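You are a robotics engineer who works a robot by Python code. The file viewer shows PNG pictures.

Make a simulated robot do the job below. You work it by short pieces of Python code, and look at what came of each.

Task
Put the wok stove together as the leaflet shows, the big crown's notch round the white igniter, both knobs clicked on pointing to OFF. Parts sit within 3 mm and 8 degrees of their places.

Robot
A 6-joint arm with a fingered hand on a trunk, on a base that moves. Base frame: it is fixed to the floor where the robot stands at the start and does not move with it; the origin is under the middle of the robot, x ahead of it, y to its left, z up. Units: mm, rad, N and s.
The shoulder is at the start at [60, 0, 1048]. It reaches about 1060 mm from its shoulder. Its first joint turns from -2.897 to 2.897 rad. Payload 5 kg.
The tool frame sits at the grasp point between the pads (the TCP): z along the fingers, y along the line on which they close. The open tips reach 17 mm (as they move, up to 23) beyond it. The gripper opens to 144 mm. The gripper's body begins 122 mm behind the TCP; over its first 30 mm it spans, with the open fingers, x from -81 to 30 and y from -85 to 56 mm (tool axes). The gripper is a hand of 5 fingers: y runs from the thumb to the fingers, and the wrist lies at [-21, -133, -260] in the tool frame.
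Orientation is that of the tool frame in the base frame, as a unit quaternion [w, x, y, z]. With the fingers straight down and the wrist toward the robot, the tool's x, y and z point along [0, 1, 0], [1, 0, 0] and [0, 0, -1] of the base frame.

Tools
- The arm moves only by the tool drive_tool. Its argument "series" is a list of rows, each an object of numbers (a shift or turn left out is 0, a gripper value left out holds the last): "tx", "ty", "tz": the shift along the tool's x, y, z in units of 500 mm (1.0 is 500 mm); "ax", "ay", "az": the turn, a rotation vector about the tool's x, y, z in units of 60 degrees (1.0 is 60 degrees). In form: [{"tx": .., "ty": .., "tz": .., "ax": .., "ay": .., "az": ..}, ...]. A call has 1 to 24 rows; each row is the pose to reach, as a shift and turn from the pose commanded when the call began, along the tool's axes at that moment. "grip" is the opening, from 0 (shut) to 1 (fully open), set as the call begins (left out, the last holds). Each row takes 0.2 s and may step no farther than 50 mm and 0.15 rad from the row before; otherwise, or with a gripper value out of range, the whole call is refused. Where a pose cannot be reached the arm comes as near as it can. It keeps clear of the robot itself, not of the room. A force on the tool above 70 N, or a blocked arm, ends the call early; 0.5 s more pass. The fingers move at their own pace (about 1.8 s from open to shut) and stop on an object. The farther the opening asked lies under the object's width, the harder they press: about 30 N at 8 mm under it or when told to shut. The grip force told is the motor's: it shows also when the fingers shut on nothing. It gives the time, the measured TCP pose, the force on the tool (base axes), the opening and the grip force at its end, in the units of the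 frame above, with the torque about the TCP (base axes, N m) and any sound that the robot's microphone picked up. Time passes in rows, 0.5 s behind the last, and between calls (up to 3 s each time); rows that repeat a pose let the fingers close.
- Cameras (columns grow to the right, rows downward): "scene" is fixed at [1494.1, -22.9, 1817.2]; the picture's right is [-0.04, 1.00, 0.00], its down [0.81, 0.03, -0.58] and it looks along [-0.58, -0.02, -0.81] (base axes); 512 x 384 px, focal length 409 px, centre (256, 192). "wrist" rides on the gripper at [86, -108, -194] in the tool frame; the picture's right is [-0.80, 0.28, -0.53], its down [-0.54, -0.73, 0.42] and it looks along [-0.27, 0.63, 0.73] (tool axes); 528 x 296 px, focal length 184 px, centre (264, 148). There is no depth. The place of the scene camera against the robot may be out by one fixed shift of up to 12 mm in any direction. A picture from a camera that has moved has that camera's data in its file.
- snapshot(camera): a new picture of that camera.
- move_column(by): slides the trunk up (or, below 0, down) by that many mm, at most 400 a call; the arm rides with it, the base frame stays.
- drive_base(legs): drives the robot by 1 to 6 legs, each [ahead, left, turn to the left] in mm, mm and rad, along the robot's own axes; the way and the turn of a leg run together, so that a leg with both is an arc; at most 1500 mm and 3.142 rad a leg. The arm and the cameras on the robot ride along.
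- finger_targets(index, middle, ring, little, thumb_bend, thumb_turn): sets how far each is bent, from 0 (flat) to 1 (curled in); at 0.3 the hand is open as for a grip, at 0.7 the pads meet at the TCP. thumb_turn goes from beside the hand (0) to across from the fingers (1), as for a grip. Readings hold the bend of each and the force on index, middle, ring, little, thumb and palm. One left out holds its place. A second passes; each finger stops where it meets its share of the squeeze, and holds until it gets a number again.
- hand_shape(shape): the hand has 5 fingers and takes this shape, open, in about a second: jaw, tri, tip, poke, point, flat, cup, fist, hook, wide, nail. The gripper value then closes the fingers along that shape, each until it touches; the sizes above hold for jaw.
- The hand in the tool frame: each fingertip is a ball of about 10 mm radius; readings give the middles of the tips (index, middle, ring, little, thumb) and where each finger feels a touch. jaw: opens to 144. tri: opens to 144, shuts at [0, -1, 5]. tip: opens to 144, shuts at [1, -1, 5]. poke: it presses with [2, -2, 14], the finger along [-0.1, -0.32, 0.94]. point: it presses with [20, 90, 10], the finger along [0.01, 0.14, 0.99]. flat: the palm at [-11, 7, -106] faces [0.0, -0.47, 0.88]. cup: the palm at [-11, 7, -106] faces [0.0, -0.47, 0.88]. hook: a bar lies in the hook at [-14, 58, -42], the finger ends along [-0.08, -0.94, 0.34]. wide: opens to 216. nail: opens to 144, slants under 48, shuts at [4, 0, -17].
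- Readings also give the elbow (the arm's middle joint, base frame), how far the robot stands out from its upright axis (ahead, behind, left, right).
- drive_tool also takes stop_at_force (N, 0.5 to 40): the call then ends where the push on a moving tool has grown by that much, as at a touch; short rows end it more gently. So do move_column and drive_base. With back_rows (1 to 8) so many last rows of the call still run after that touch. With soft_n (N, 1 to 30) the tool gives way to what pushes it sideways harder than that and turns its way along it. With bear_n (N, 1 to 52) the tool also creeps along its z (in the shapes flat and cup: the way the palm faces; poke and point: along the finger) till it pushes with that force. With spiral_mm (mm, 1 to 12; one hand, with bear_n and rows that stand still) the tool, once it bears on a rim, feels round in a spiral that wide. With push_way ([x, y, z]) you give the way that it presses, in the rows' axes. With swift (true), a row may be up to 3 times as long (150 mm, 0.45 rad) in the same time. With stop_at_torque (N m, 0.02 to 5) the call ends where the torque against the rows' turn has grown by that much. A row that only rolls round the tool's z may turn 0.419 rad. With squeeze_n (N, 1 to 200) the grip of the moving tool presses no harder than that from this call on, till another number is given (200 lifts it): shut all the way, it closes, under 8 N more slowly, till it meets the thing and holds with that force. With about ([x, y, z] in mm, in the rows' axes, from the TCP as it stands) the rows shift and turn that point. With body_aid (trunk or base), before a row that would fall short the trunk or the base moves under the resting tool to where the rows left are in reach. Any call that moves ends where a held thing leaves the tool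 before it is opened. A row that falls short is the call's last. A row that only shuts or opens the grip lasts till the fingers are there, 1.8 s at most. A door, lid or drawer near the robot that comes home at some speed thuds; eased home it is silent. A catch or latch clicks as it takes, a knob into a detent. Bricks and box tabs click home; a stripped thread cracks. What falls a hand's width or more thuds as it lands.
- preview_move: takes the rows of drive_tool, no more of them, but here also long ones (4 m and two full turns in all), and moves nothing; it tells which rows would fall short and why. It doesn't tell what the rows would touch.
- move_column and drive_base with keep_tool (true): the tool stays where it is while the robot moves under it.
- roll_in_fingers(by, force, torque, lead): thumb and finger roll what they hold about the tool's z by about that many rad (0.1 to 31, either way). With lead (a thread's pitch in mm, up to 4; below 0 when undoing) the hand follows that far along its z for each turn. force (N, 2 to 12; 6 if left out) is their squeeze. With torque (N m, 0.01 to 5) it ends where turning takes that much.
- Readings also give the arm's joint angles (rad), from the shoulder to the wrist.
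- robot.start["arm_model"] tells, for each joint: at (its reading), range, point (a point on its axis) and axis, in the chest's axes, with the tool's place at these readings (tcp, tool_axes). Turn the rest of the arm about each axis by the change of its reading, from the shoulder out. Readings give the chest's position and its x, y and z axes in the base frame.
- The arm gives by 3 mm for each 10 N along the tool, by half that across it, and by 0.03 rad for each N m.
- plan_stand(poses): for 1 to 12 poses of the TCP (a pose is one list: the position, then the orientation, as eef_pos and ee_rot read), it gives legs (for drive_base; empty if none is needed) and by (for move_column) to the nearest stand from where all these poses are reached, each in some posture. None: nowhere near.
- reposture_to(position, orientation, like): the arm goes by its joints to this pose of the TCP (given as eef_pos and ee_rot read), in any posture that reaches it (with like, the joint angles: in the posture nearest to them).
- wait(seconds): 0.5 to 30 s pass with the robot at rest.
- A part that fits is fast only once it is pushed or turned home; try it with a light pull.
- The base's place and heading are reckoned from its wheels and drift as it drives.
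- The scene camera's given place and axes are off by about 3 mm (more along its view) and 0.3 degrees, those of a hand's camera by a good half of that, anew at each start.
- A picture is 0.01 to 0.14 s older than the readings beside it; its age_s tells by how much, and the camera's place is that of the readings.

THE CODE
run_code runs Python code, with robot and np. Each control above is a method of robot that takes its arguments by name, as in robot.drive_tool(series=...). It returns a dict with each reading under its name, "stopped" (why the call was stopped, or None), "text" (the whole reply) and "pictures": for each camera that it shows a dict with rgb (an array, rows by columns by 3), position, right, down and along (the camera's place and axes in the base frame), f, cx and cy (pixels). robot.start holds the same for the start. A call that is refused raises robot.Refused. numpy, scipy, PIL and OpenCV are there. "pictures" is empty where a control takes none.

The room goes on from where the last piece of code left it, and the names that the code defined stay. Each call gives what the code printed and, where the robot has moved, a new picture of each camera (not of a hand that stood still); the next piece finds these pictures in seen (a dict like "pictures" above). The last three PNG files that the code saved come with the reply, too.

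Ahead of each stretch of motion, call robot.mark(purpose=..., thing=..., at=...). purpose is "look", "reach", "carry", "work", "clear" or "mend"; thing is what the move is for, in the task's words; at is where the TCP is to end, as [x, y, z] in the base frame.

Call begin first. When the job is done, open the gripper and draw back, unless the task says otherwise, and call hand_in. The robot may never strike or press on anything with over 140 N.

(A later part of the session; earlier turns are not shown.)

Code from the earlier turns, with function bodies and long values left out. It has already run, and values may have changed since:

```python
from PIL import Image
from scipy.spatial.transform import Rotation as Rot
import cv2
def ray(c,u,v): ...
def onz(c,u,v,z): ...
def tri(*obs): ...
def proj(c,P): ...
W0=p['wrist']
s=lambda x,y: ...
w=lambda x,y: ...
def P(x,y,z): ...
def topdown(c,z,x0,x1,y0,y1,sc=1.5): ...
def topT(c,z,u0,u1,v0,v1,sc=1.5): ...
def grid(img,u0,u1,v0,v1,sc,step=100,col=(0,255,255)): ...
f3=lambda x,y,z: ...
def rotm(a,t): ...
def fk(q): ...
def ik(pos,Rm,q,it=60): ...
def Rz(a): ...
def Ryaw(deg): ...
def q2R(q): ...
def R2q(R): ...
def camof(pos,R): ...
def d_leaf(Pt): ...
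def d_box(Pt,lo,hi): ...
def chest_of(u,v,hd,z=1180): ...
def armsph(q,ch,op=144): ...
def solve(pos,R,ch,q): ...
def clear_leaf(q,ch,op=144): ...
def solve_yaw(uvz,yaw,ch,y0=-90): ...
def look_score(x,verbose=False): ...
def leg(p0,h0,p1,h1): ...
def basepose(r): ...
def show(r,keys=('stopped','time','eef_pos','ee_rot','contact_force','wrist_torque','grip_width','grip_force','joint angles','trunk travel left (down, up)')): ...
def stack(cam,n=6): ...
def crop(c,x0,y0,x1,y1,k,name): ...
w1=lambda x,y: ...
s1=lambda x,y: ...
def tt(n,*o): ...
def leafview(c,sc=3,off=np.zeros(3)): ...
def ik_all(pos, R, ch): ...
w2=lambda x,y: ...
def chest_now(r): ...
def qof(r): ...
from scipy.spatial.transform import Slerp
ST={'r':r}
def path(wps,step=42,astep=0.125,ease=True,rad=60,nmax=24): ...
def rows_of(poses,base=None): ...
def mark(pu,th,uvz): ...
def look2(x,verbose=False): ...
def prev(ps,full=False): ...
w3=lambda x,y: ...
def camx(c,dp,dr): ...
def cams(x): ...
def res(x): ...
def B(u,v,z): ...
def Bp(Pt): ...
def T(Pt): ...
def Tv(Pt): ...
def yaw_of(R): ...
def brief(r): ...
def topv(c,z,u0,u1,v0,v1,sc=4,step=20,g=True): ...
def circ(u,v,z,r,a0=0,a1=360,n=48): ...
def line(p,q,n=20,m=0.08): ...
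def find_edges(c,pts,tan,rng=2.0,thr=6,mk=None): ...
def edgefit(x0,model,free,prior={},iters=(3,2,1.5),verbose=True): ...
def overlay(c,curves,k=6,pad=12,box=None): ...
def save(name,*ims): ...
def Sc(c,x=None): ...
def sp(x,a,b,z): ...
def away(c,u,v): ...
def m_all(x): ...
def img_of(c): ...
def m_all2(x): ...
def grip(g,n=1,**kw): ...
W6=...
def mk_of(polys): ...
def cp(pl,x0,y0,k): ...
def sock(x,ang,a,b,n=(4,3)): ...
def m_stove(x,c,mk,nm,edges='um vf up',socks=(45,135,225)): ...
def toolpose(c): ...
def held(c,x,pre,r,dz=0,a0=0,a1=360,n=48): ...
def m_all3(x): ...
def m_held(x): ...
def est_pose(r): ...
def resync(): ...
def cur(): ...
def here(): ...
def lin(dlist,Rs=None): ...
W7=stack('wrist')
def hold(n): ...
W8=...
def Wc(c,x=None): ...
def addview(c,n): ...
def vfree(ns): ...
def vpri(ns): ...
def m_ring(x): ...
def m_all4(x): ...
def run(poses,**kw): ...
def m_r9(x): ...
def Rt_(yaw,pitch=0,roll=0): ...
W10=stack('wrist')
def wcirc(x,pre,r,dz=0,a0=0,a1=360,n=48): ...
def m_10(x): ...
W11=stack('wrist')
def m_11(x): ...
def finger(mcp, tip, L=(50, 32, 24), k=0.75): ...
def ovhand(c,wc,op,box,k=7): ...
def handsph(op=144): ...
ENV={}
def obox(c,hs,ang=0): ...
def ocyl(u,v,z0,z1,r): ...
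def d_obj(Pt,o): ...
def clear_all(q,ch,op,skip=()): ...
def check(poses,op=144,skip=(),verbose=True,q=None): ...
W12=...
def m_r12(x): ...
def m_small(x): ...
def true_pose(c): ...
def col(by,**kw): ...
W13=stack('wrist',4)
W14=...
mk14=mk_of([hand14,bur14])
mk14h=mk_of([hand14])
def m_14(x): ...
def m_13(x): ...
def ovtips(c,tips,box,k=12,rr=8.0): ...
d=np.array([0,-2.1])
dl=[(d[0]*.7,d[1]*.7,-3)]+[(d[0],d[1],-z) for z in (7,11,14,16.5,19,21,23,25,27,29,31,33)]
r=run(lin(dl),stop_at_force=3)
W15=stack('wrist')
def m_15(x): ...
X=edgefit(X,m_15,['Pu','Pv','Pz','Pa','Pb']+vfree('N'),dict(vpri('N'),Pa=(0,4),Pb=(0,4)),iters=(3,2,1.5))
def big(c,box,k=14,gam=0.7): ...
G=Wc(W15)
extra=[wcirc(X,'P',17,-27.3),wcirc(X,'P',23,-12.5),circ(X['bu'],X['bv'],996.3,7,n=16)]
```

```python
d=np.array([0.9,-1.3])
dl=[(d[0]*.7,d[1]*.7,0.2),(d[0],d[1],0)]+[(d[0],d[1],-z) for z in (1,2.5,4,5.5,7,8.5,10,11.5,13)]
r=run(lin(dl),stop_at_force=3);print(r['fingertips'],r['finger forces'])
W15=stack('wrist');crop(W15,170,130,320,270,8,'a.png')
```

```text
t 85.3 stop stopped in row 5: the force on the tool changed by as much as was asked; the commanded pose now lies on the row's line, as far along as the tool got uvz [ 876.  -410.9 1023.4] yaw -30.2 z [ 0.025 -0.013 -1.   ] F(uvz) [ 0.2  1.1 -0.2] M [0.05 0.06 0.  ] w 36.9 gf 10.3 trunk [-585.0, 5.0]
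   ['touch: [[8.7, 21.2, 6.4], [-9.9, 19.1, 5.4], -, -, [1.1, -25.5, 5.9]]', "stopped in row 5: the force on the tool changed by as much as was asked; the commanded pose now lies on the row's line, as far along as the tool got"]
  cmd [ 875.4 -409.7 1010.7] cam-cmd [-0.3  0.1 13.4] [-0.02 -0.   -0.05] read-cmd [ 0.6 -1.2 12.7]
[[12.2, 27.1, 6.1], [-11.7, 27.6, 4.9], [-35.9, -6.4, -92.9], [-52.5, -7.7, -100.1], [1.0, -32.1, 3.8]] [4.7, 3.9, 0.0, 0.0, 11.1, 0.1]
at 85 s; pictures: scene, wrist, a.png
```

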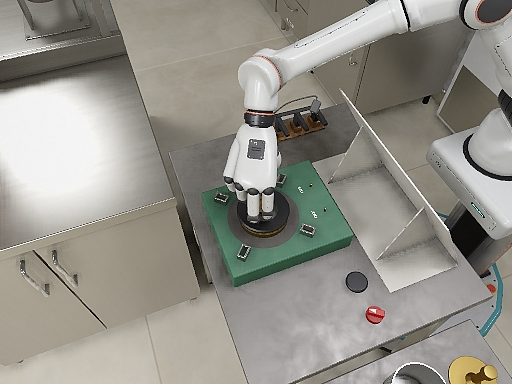

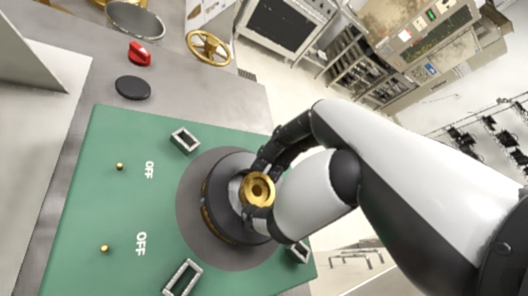

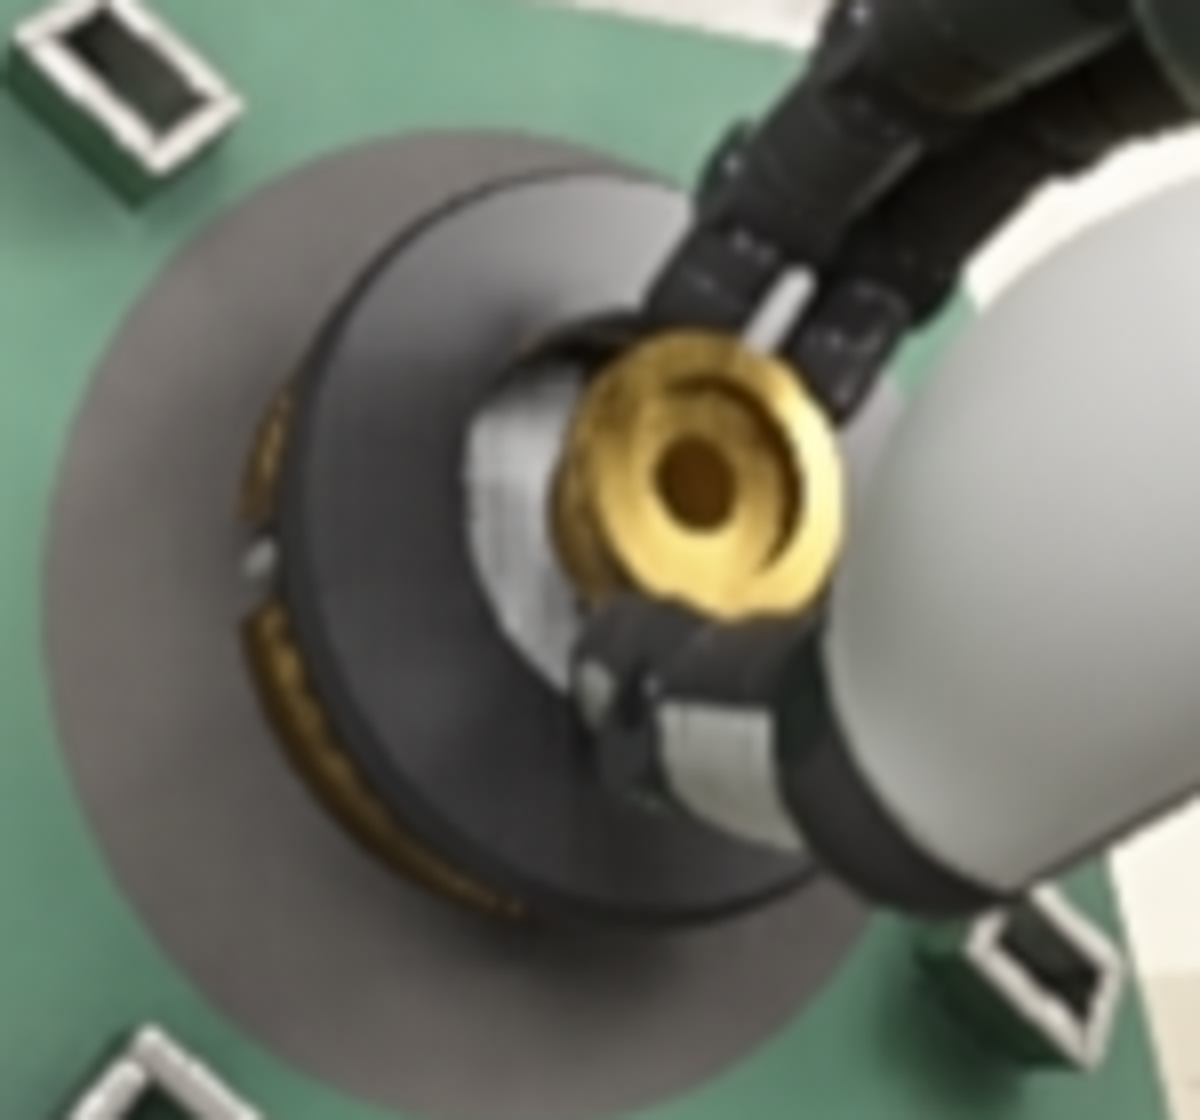

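```python
addview(W15,'O')
X.update(ju=875.5,jv=-407.2,jz=996.3,jr=7,msr=17.5,Nu=581.6,Nv=-48.3,mz=927.5,Pu=875.3,Pv=-407.4,Pz=1023,Pa=0,Pb=0)
def m_jet(x):
    L=[]
    for c in(W6,W7,W10,W11,W8):
        G=Wc(c,x);a=away(G,x['ju'],x['jv'])
        L+=[(c['nm']+'jt',G,circ(x['ju'],x['jv'],x['jz'],x['jr'],a-90,a+90,12),None),(c['nm']+'jb',G,circ(x['ju'],x['jv'],x['hz'],x['jr'],a+100,a+260,10),None)]
        for sg in(-1,1):
            e=np.array([x['ju']+x['jr']*np.cos(np.radians(a+90*sg)),x['jv']+x['jr']*np.sin(np.radians(a+90*sg))])
            L+=[(c['nm']+'js',G,line((*e,x['hz']),(*e,x['jz']),4,.15),None)]
    return L
X=edgefit(X,m_jet,['ju','jv','jz','jr','hz'],{},iters=(2,1.5,1.2))
save('a.png',*[overlay(Wc(c),[m[2] for m in m_jet(X) if m[0][0]==c['nm']],14,pad=5) for c in(W7,W11,W8)])
def m_sm(x):
    L=[]
    for c in(W12,W13):
        G=Wc(c,x);a=away(G,x['mu'],x['mv']);n=c['nm']
        L+=[(n+'o',G,circ(x['mu'],x['mv'],x['mz'],x['mro'],a-95,a+95,24),None),(n+'i',G,circ(x['mu'],x['mv'],x['mz'],x['mri'],n=24),None),(n+'h',G,circ(x['mu'],x['mv'],x['mzh'],x['mrh'],n=12),None),
            (n+'sb',G,circ(x['mu'],x['mv'],900.4,x['msr'],a+140,a+220,8),None)]
    return L
save('b.png',*[overlay(Wc(c),[m[2] for m in m_sm(X) if m[0][0]==c['nm']],16,pad=7) for c in(W12,W13)])
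crop(W0,0,0,50,40,20,'c.png')
```

```text
ju=875.06(0.10)  jv=-406.82(0.10)  jz=995.99(0.24)  jr=7.71(0.07)  hz=981.56(0.21)
Ejt:11 0.47/0.42  Ejb:10 -0.05/0.35  Ejs:0 0.00/0.00  Ejs:4 0.26/0.16  Fjt:12 -0.05/0.05  Fjb:10 0.07/0.16  Fjs:4 -0.14/0.12  Fjs:4 0.04/0.00  Ijt:11 0.26/0.39  Ijb:10 -0.04/0.21  Ijs:4 0.02/0.24  Ijs:3 -0.46/0.64  Jjt:11 -0.00/0.37  Jjb:10 0.02/0.18  Jjs:4 -0.08/0.21  Jjs:3 0.12/0.50  Gjt:12 -0.07/0.39  Gjb:10 -0.05/0.12  Gjs:4 -0.23/0.16  Gjs:4 0.04/0.09
at 85 s; pictures: a.png, b.png, c.png
```

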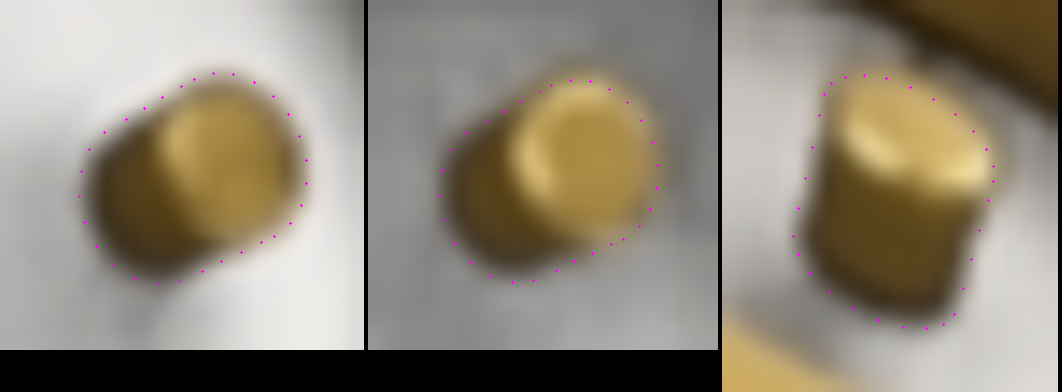

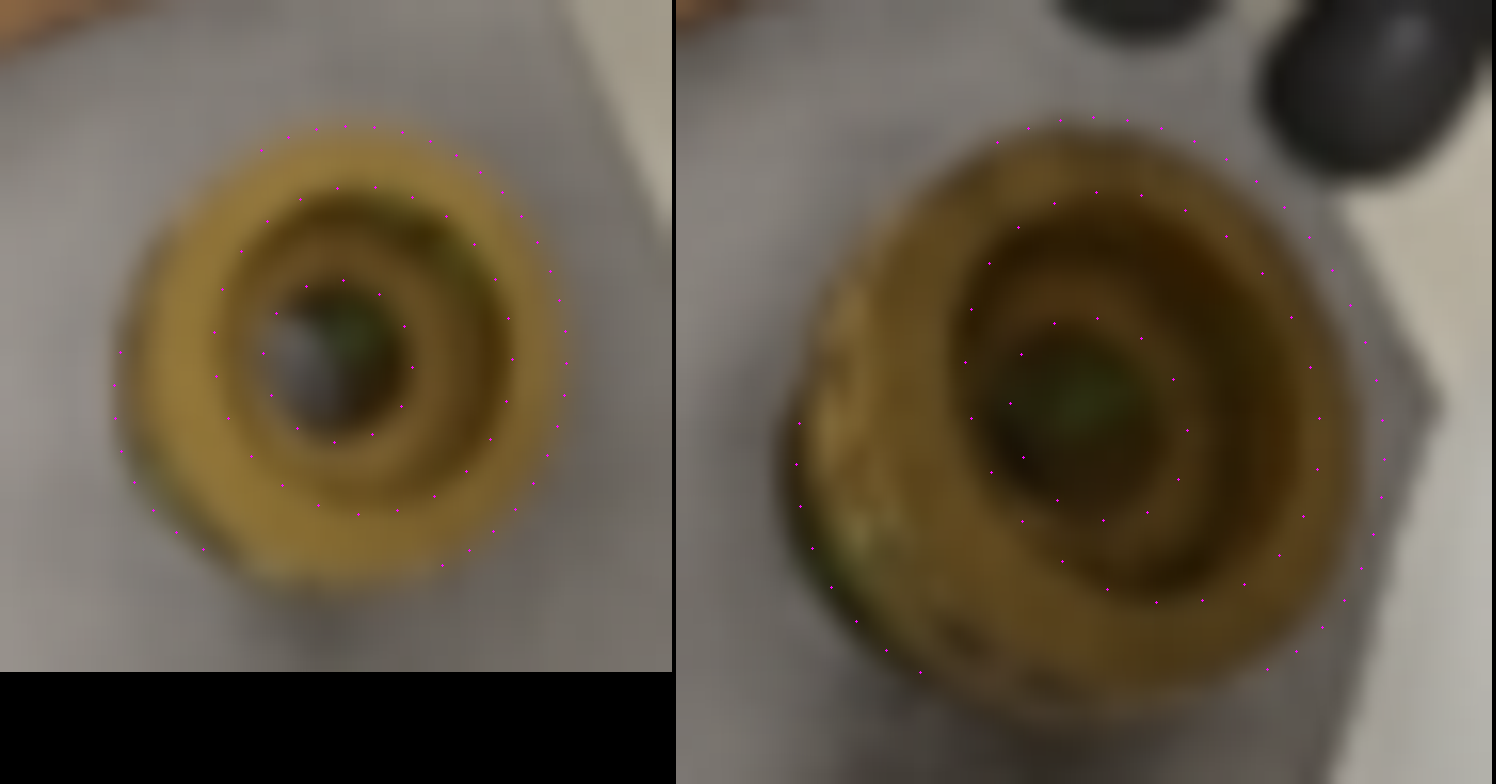

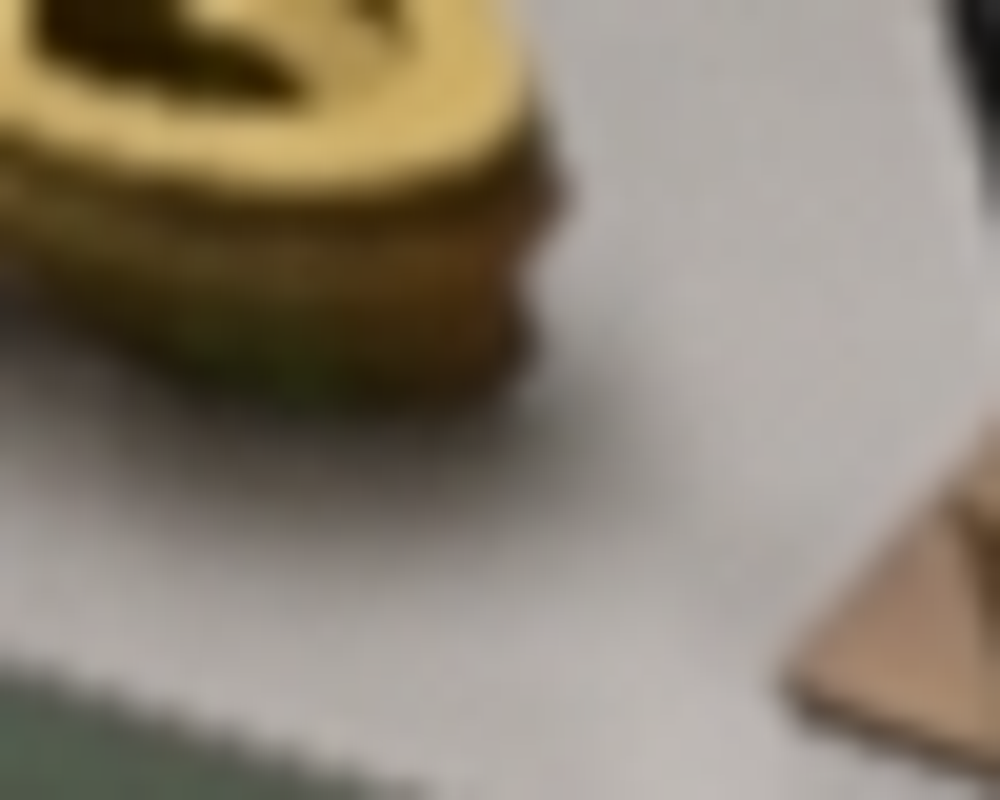

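```python
X=edgefit(X,m_sm,['mu','mv','mz','mro','mri','mrh','mzh','msr']+vfree('KM'),dict(vpri('KM'),mz=(927.5,0.7)),iters=(2.5,1.5,1.2))
H_=X['mz']-900.4
def m_15(x):
    G=Wc(W15,x);a=away(G,x['Pu'],x['Pv'])
    L=m_stove(x,G,mk14,'L',edges='',socks=(45,135))
    L+=[('o',G,wcirc(x,'P',x['mro'],0,a-100,a+100,30),mk14h+1.5),('i',G,wcirc(x,'P',x['mri'],0,a-100,a+100,24),mk14h+2),('h',G,wcirc(x,'P',x['mrh'],x['mzh']-x['mz'],n=16),None),('sb',G,wcirc(x,'P',x['msr'],-H_,a+140,a+215,10),mk14h+1)]
    return L
X=edgefit(X,m_15,['Pu','Pv','Pz','Pa','Pb']+vfree('O'),dict(vpri('O'),Pa=(0,4),Pb=(0,4)),iters=(3,2,1.5))
print(T(true_pose(W15)[0]),'bottom',wcirc(X,'P',0,-H_)[0][0],'jet',X['ju'],X['jv'],X['jz'])
save('a.png',overlay(Wc(W15),[m[2] for m in m_15(X)[-4:]],16,box=(230,162,285,217)))
```

```text
mu=582.72(0.71)  mv=-49.19(0.55)  mz=927.22(0.67)  mro=22.91(0.15)  mri=16.44(0.11)  mrh=8.34(0.18)  mzh=919.72(0.95)  msr=18.04(0.41)  K_x=0.00(0.50)  K_y=0.27(0.55)  K_z=-0.24(0.64)  K_a=0.02(0.07)  K_b=-0.01(0.07)  K_c=-0.01(0.07)  M_x=-0.00(0.50)  M_y=-0.27(0.55)  M_z=0.44(0.67)  M_a=-0.02(0.07)  M_b=0.01(0.07)  M_c=0.01(0.07)
Ko:10 -0.07/0.09  Ki:24 -0.02/0.08  Kh:10 0.00/0.08  Ksb:8 -0.02/0.13  Mo:24 0.02/0.09  Mi:8 0.04/0.08  Mh:0 0.00/0.00  Msb:7 0.01/0.09
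Pu=875.11(0.27)  Pv=-407.14(0.48)  Pz=1023.91(0.61)  Pa=-0.89(0.90)  Pb=-0.11(1.02)  O_x=0.15(0.35)  O_y=-0.40(0.29)  O_z=0.52(0.24)  O_a=-0.03(0.07)  O_b=-0.06(0.08)  O_c=0.02(0.04)
Ldisc:39 -0.03/0.24  Lko45:14 0.00/0.21  Lki45:14 0.05/0.14  Lko135:8 -0.25/0.12  Lki135:12 0.02/0.15  o:23 -0.06/0.14  i:24 0.02/0.14  h:16 0.14/0.15  sb:8 -0.06/0.32
[ 875.068 -410.042 1024.659] bottom [ 875.161 -407.552  997.09 ] jet 875.0611574630877 -406.81881359902303 995.9947181255649
at 85 s; pictures: a.png
```

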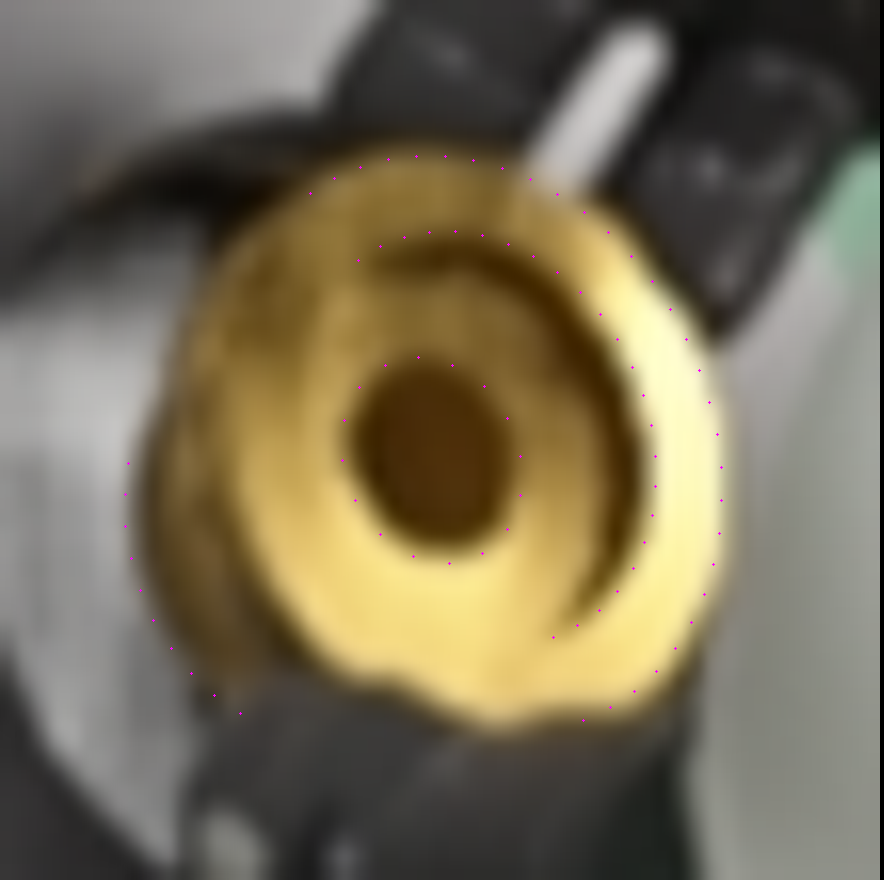

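```python
mark('work','small crown',(875,-409.5,1018))
r=run(hold(3),bear_n=3,spiral_mm=2.5,squeeze_n=18);print(r['fingertips'],r['finger forces'])
W15=stack('wrist');crop(W15,170,130,320,270,8,'a.png')
```

```text
t 102.0 stop None uvz [ 873.9 -410.4 1017.7] yaw -30.0 z [ 0.031 -0.013 -0.999] F(uvz) [0.8 1.3 0.8] M [-0.04 -0.06 -0.01] w 30.6 gf 18.1 trunk [-585.0, 5.0]
   ['mean force: [-1.38, 0.59, 0.73]', 'touch: [[11.3, 21.3, 5.9], [-10.6, 19.6, 12.1], -, -, [-0.1, -22.8, 3.5]]', 'the tool went since the first touch: [-1.4, -0.7, -5.5]']
  cmd [ 875.4 -410.1 1023.9] cam-cmd [-1.3  1.4 -6.2] [ 0.06 -0.64 -0.05] read-cmd [-1.5 -0.3 -6.2]
[[12.1, 24.3, 5.3], [-12.9, 22.8, 5.3], [-36.5, -4.6, -93.5], [-52.0, -8.0, -100.0], [-0.8, -27.4, 4.3]] [10.1, 11.7, 0.0, 0.1, 17.1, 0.0]
at 102 s; pictures: scene, wrist, a.png
```

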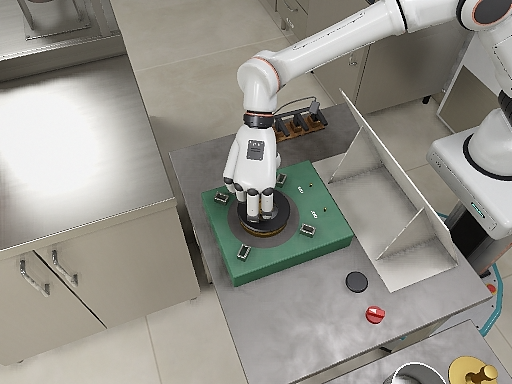

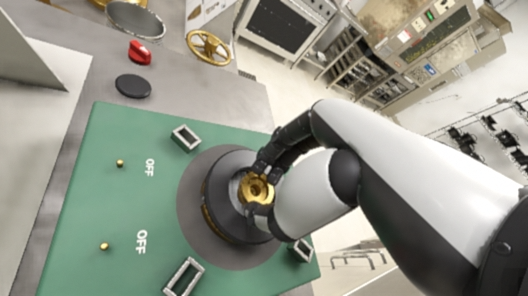

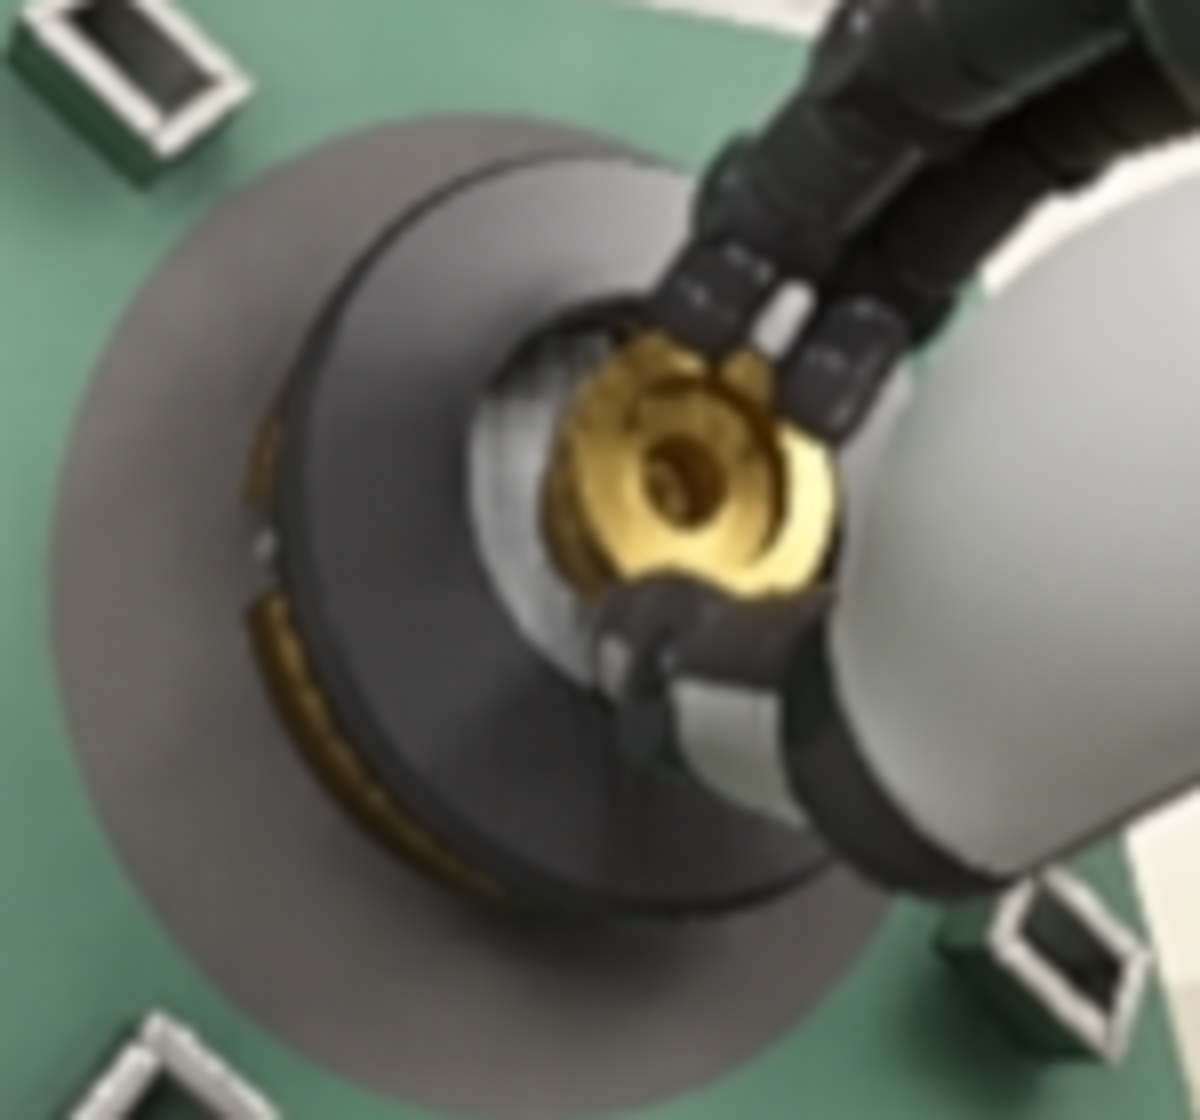

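```python
h=here();R0=cur()[1]
ENV['smallcrown']=ocyl(875.2,-407,980,1007.5,23)
ps=lin([(0,0,0.8),(0,0,1.5),(0,0,4)])
ST['cmd0']=cur();ST['cmd']=ps[-1]
ps+=path([((h[0],h[1],1052),R0),((1010,-335,1055),Rt_(18,-2)),((1085,-262,1010),Rt_(43,-2.5)),((1089,-256.6,955),Rt_(45,-2.5))],rad=40)
ST['cmd']=ST['cmd0']
check(ps,70,skip=('burner','smallcrown'))
check([(B(1089,-256.6,915.5),Rt_(45,-2.5))],70,skip=('table','cap'),q=check(ps,70,verbose=False)[-1])
if prev(ps):
    mark('clear','small crown',(h[0],h[1],1050))
    r=run(ps,grip=72/144);print(r['fingertips'])
    W16=stack('wrist');S16=stack('scene',8)
    crop(W16,60,60,380,296,5,'a.png');crop(S16,210,160,420,340,7,'b.png')
```

```text
rows 16 clear ['knob2 24@15', 'cap 32@15', 'stove 33@0', 'table 39@15'] max dq 0.09 err 0.0 min q6 1.26 min q2 0.59 q end [-0.1   0.68  1.55  0.01  1.7  -2.99]
rows 1 clear ['knob2 16@0', 'stove 31@0', 'gusset 56@0', 'sock45 65@0'] max dq 0.08 err 0.0 min q6 1.63 min q2 0.74 q end [-0.1   0.74  1.55  0.04  1.63 -2.99]
every row is in reach
t 106.8 stop None uvz [1089.1 -256.3  954.3] yaw 45.5 z [ 0.029  0.028 -0.999] F(uvz) [ 0.7  0.1 -0.1] M [ 0.01  0.   -0.02] w 72.9 gf 0.1 trunk [-585.0, 5.0]
  cmd [1089.  -256.6  955. ] cam-cmd [ 0.6 -1.  -0.8] [-0.01  0.18  0.45] read-cmd [ 0.1  0.3 -0.7]
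[[12.1, 45.7, 6.7], [-11.8, 46.4, 5.0], [-36.6, -10.0, -78.0], [-50.8, -10.6, -88.0], [-0.5, -48.2, 3.9]]
at 107 s; pictures: scene, wrist, a.png, b.png
```

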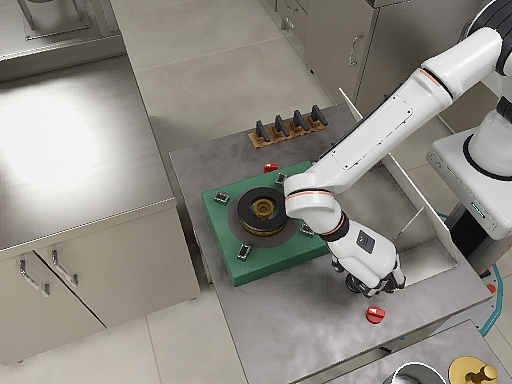

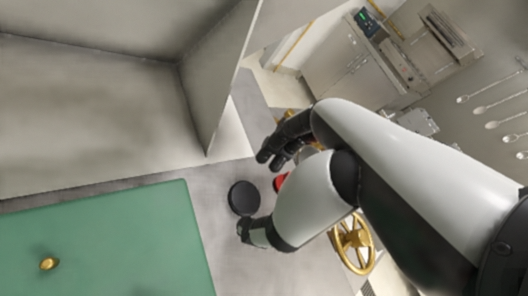

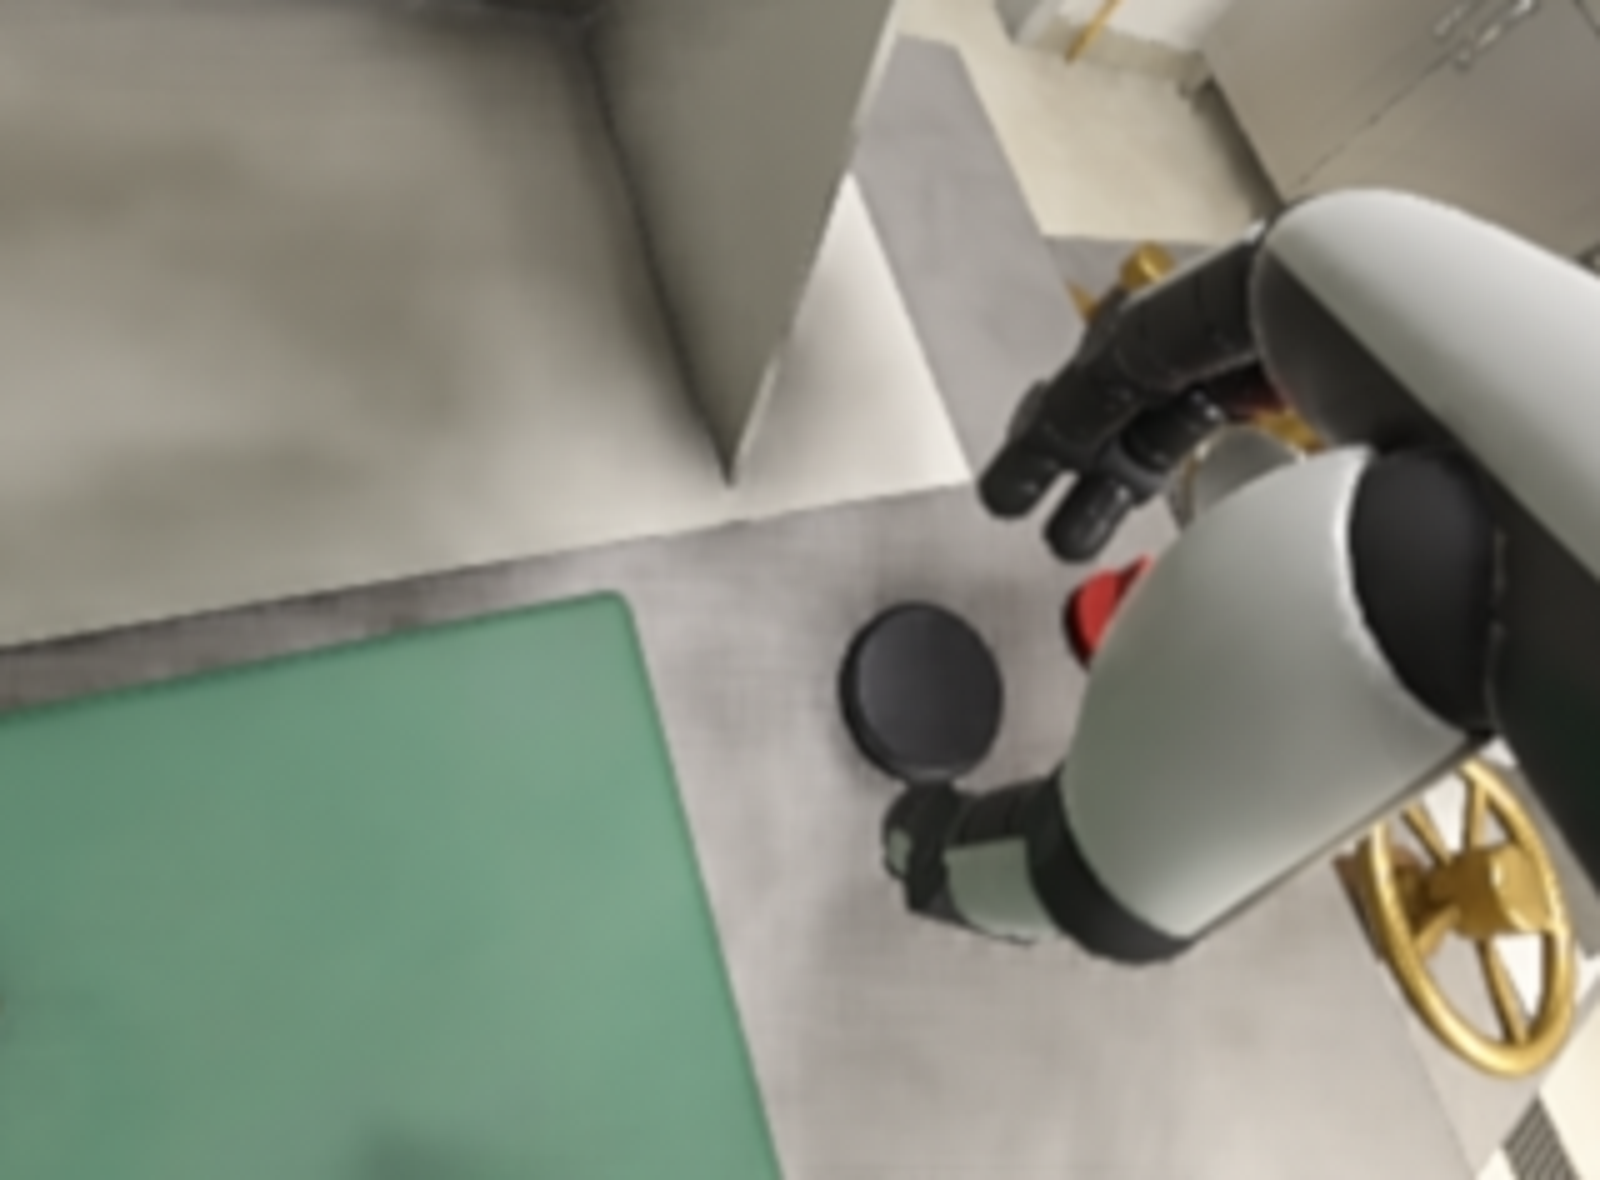

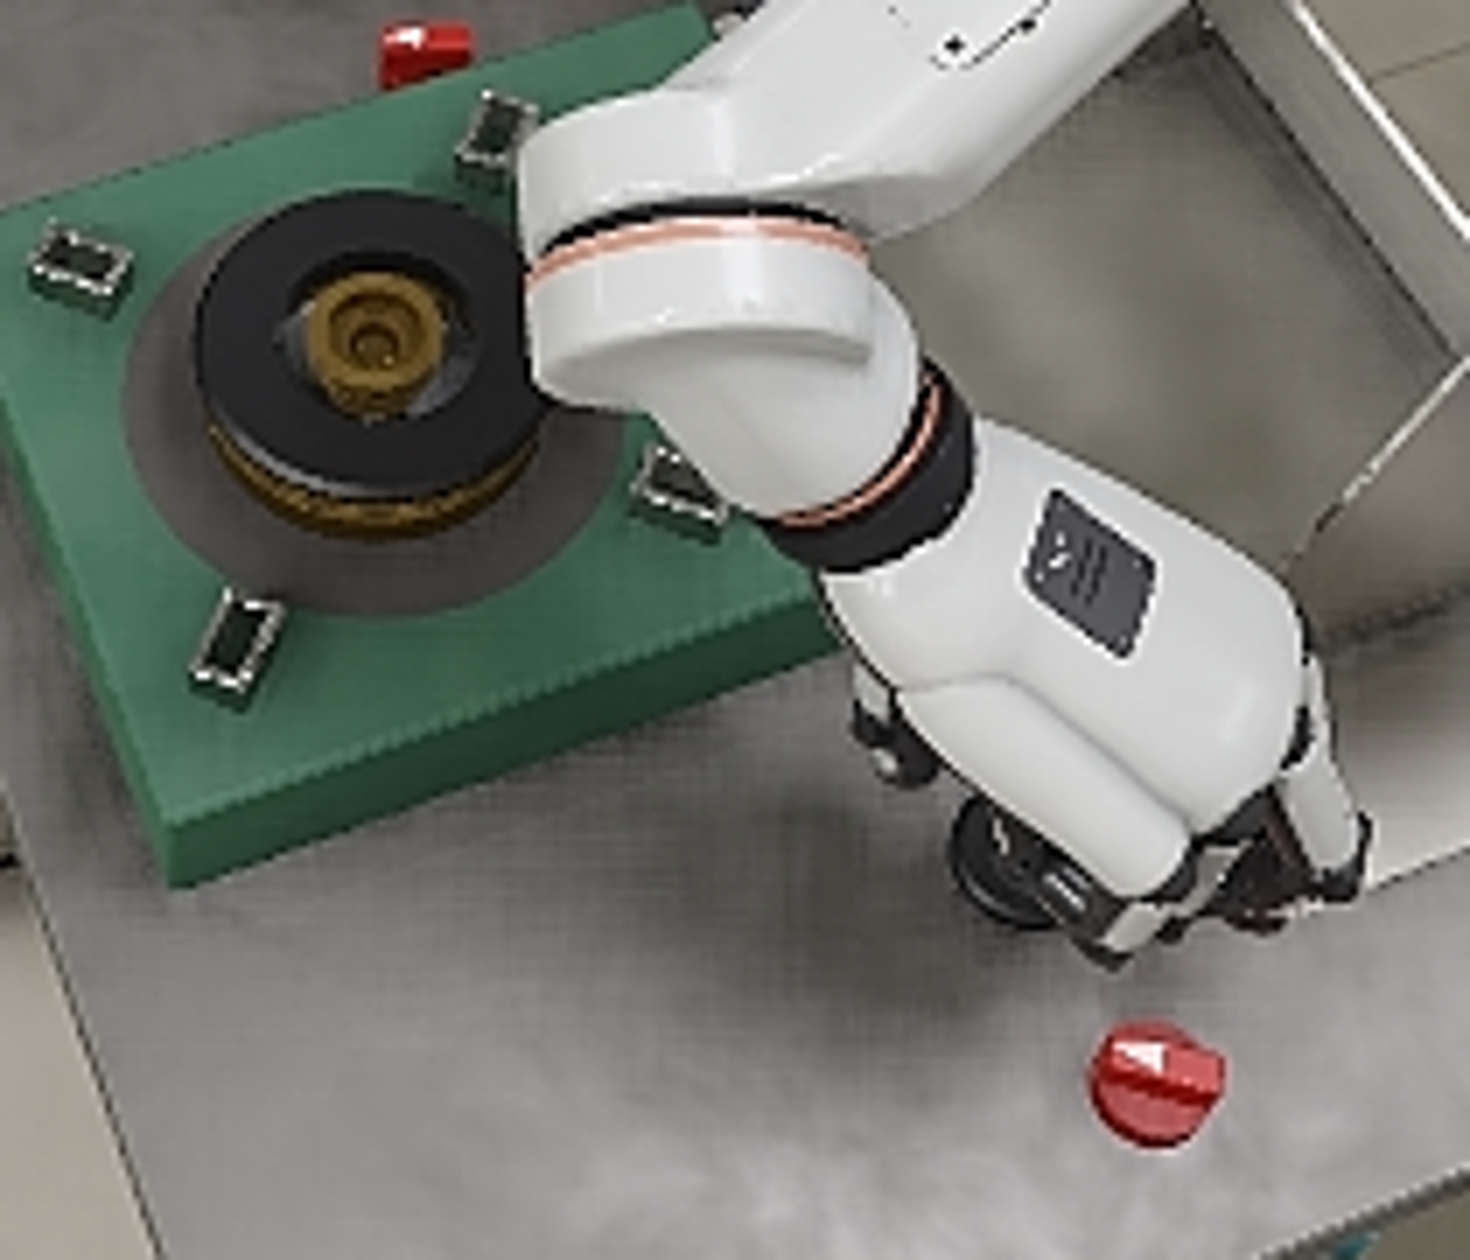

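```python
print(r['joint angles'])
addview(W16,'P')
X.update(Pu=875.3,Pv=-407.1,Pz=1007.5,Pa=0,Pb=0,pt=5.5)
def m_16(x):
    S=Sc(S16,x);a=away(S,x['Pu'],x['Pv'])
    return [('o',S,wcirc(x,'P',x['mro'],0,a-90,a+90,20),None),('i',S,wcirc(x,'P',x['mri'],0,n=20),None)]
X=edgefit(X,m_16,['Pu','Pv','Pz'],{'Pu':(875.3,0.5),'Pv':(-407.1,0.5)},iters=(2,1.5))
def m_cap(x):
    L=[]
    for c in(W16,W10,W11,W14,W6):
        G=Wc(c,x);a=away(G,x['pu'],x['pv']);n=c['nm']
        L+=[(n+'o',G,circ(x['pu'],x['pv'],x['pz'],x['pr'],a-85,a+85,18),None),(n+'b',G,circ(x['pu'],x['pv'],x['pz']-x['pt'],x['pr'],a+100,a+(200 if n=='P' else 260),14),None)]
    return L
X=edgefit(X,m_cap,['pu','pv','pz','pr','pt']+vfree('P'),vpri('P'),iters=(2.5,1.5))
print(T(true_pose(W16)[0]))
save('a.png',overlay(Sc(S16),[m[2] for m in m_16(X)],14),*[overlay(Wc(c),[m[2] for m in m_cap(X) if m[0][0]==c['nm']],11,pad=7) for c in(W16,W11)])
```

```text
[-0.098, 0.677, 0.0, 1.548, 0.0, 1.702, -2.99]
Pu=875.35(0.47)  Pv=-407.15(0.26)  Pz=1009.86(0.80)
o:19 -0.14/0.32  i:20 0.01/0.27
pu=1088.32(0.58)  pv=-256.40(0.07)  pz=912.38(0.76)  pr=25.62(0.12)  pt=5.52(0.41)  P_x=-0.28(0.40)  P_y=0.66(0.42)  P_z=0.23(0.53)  P_a=0.03(0.08)  P_b=0.00(0.06)  P_c=0.02(0.07)
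Po:18 0.01/0.12  Pb:14 0.04/0.11  Io:18 0.05/0.15  Ib:12 -0.09/0.28  Jo:18 0.02/0.13  Jb:11 -0.08/0.16  Lo:18 -0.14/0.16  Lb:14 0.09/0.17  Eo:18 0.03/0.17  Eb:12 -0.02/0.22
[1089.612 -256.916  954.477]
at 107 s; pictures: a.png
```

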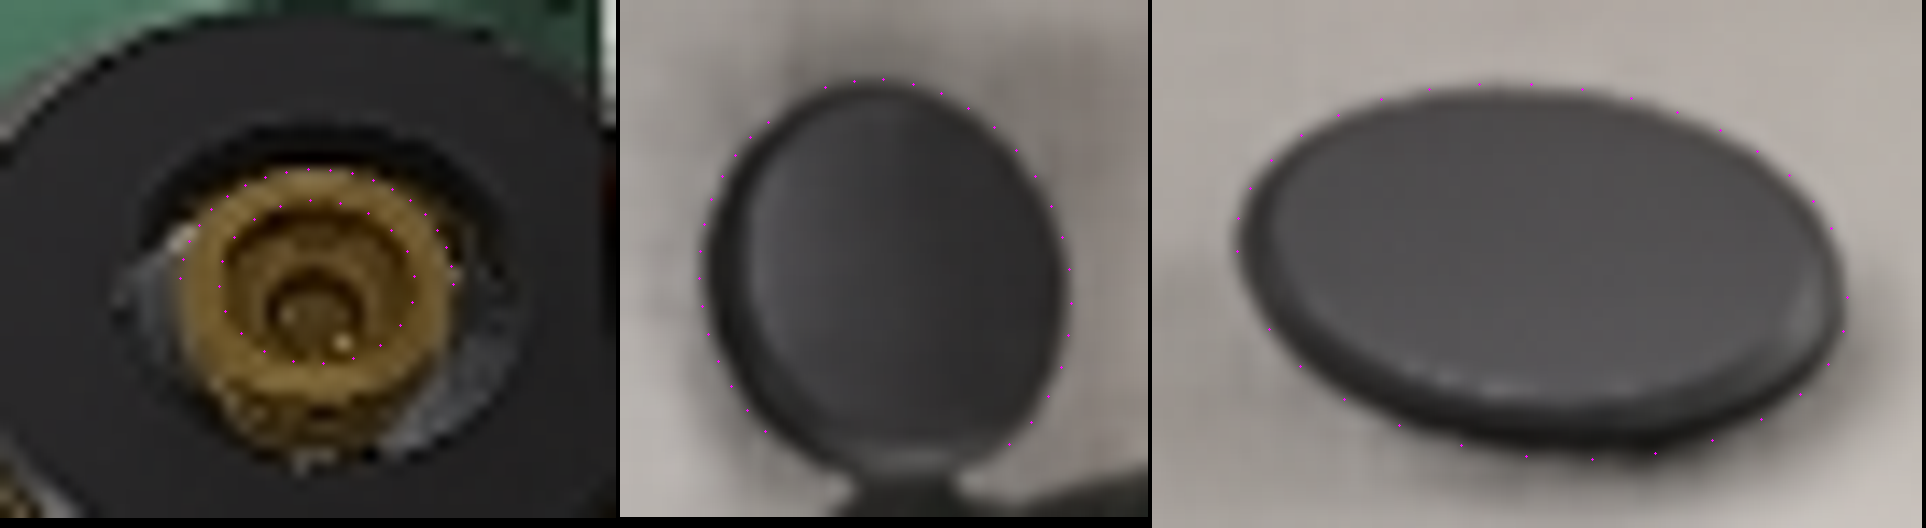

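```python
pt,Rt=true_pose(W16);ST['cmd']=((2*pt+np.array(r['eef_pos']))/3,Rt)
h=here();yw=43;yv=np.array([np.cos(np.radians(yw)),np.sin(np.radians(yw))])
g=np.array([1088.5,-256.4])+1.0*yv;Rg=Rt_(yw,-2.5)
zs=list(np.arange(h[2]-5,922,-5))+list(np.arange(921,911,-1.6))
sl=Slerp([0,1],Rot.from_matrix([Rt,Rg]))
ps=[(B(*(h[:2]+(g-h[:2])*min(1,(i+1)/3)),z),sl(min(1,(i+1)/4)).as_matrix()) for i,z in enumerate(zs)]
ps+=[(ps[-1][0]+[0,0,0.4],Rg)]
mark('reach','small cap',(g[0],g[1],916))
r=run(ps,stop_at_force=3,back_rows=1,grip=66/144);print(r['fingertips'],r['finger forces'])
```

```text
t 109.6 stop None uvz [1089.7 -255.5  918.8] yaw 42.9 z [ 0.034  0.03  -0.999] F(uvz) [-0.4 -0.2  0.1] M [ 0.05 -0.01  0.  ] w 66.3 gf 0.0 trunk [-585.0, 5.0]
   ['touch: [-, -, -, -, [4.5, -49.8, 17.9]]', 'a touch in row 10; it went on from row 14']
  cmd [1089.2 -255.7  911.8] cam-cmd [ 1.3 -0.4  7.7] [ 0.08 -0.1  -0.04] read-cmd [0.5 0.2 7. ]
[[12.0, 43.0, 6.3], [-11.8, 42.9, 5.2], [-36.0, -10.5, -79.6], [-51.2, -11.7, -87.4], [0.1, -45.0, 4.4]] [0.0, 0.1, 0.0, 0.1, 0.5, 0.0]
at 110 s; pictures: scene, wrist
```

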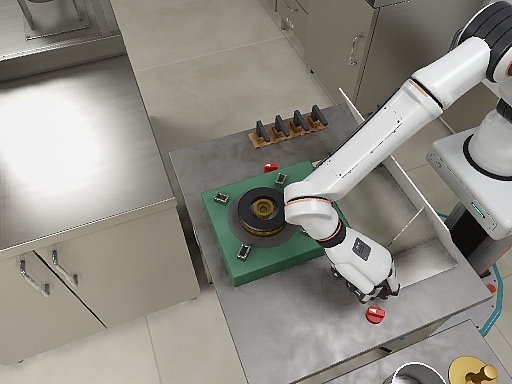

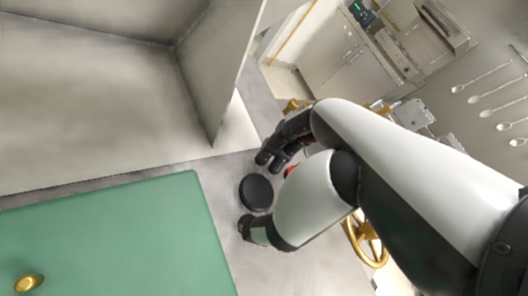

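```python
p0,R0=cur();Rg=Rt_(43,0.3);sl=Slerp([0,1],Rot.from_matrix([R0,Rg]))
ps=[(p0+[0,0,-2.3*t],sl(t).as_matrix()) for t in(.4,.8,1)]
r=run(ps);print(r['fingertips'],r['finger forces'])
r=run(hold(9),grip=0.0,squeeze_n=8,bear_n=1.5);print(r['fingertips'],r['finger forces'])
```

```text
t 110.6 stop None uvz [1089.7 -256.3  916.1] yaw 42.9 z [-0.001 -0.004 -1.   ] F(uvz) [ 0.5 -0.2  0.8] M [ 0.06 -0.05  0.  ] w 65.9 gf 0.0 trunk [-585.0, 5.0]
   ['touch: [[17.9, 45.1, 17.2], -, -, -, -]']
  cmd [1090.2 -255.9  916.9] cam-cmd [-1.2 -0.5 -0.3] [ 0.01 -0.06 -0.12] read-cmd [-0.5 -0.4 -0.8]
[[12.0, 43.0, 6.3], [-11.8, 42.9, 5.2], [-36.0, -10.5, -79.6], [-51.2, -11.7, -87.4], [0.6, -44.3, 4.2]] [0.6, 0.3, 0.0, 0.1, 0.0, 0.1]
t 113.7 stop None uvz [1089.3 -256.5  917.4] yaw 42.9 z [-0.002 -0.006 -1.   ] F(uvz) [0.5 0.4 0. ] M [ 0.    0.03 -0.01] w 44.3 gf 7.4 trunk [-585.0, 5.0]
   ['mean force: [0.08, 0.0, 1.77]', 'touch: [[9.1, 23.4, 5.6], [-8.2, 23.7, 6.3], -, -, [-0.5, -25.8, 6.2]]']
  cmd [1090.2 -255.9  916.9] cam-cmd [-0.5 -1.4  0.5] [-0.01 -0.17 -0.09] read-cmd [-1.  -0.6  0.5]
[[13.2, 31.9, 4.3], [-12.5, 31.8, 5.3], [-35.6, -7.6, -92.5], [-53.7, -8.0, -100.0], [0.8, -34.8, 3.7]] [3.2, 3.3, 0.0, 0.0, 6.1, 0.1]
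at 114 s; pictures: scene, wrist
```

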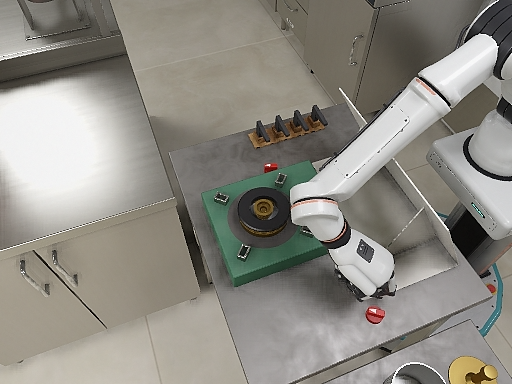

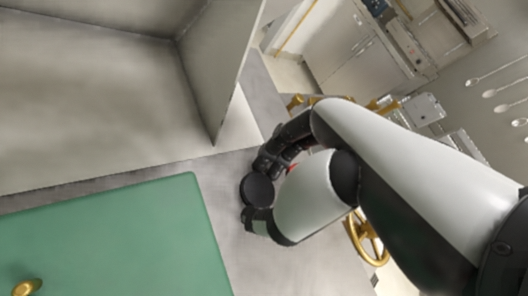

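```python
W17=stack('wrist',4)
h=here();R0=cur()[1]
ps=lin([(0,0,z) for z in(2,6,12,20,31)])
ST['cmd0']=cur();ST['cmd']=ps[-1]
yw=-30;yv=np.array([np.cos(np.radians(yw)),np.sin(np.radians(yw))]);g=np.array([875.3,-407.1])+1.5*yv
ps+=path([((1082,-268,1030),Rt_(40,0.3)),((990,-345,1058),Rt_(10,0.3)),((890,-402,1050),Rt_(-26,0.3)),((g[0],g[1],1034),Rt_(yw,0.3))],step=32,astep=0.11,rad=40)
ST['cmd']=ST['cmd0']
check(ps,50,skip=('table','cap'))
if prev(ps):
    mark('carry','small cap',(g[0],g[1],1018))
    r=run(ps);print(r['fingertips'],r['finger forces'])
    W18=stack('wrist');S18=stack('scene',6)
    crop(W18,170,130,320,270,8,'a.png');crop(W17,170,130,320,270,8,'b.png')
```

```text
rows 20 clear ['knob2 14@0', 'smallcrown 14@19', 'burner 15@19', 'stove 37@0'] max dq 0.08 err 0.0 min q6 1.26 min q2 0.56 q end [ 0.32  0.6   1.45  0.38  1.26 -2.06]
every row is in reach
t 118.2 stop None uvz [ 876.6 -404.7 1036.6] yaw -30.2 z [-0.005  0.003 -1.   ] F(uvz) [-0.2  0.1 -1.6] M [-0.02 -0.02 -0.02] w 44.7 gf 8.1 trunk [-585.0, 5.0]
   ['touch: [[10.6, 22.7, 4.9], [-8.9, 24.4, 5.1], -, -, [-0.7, -26.1, 6.1]]']
  cmd [ 876.6 -407.9 1034. ] cam-cmd [0.5 3.6 3. ] [ 0.15  0.03 -0.28] read-cmd [0.  3.2 2.6]
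[[11.9, 31.9, 5.3], [-13.1, 31.2, 4.5], [-36.8, -6.3, -93.1], [-53.7, -8.0, -100.0], [0.8, -34.8, 3.7]] [3.0, 3.2, 0.1, 0.0, 6.2, 0.0]
at 118 s; pictures: scene, wrist, a.png, b.png
```

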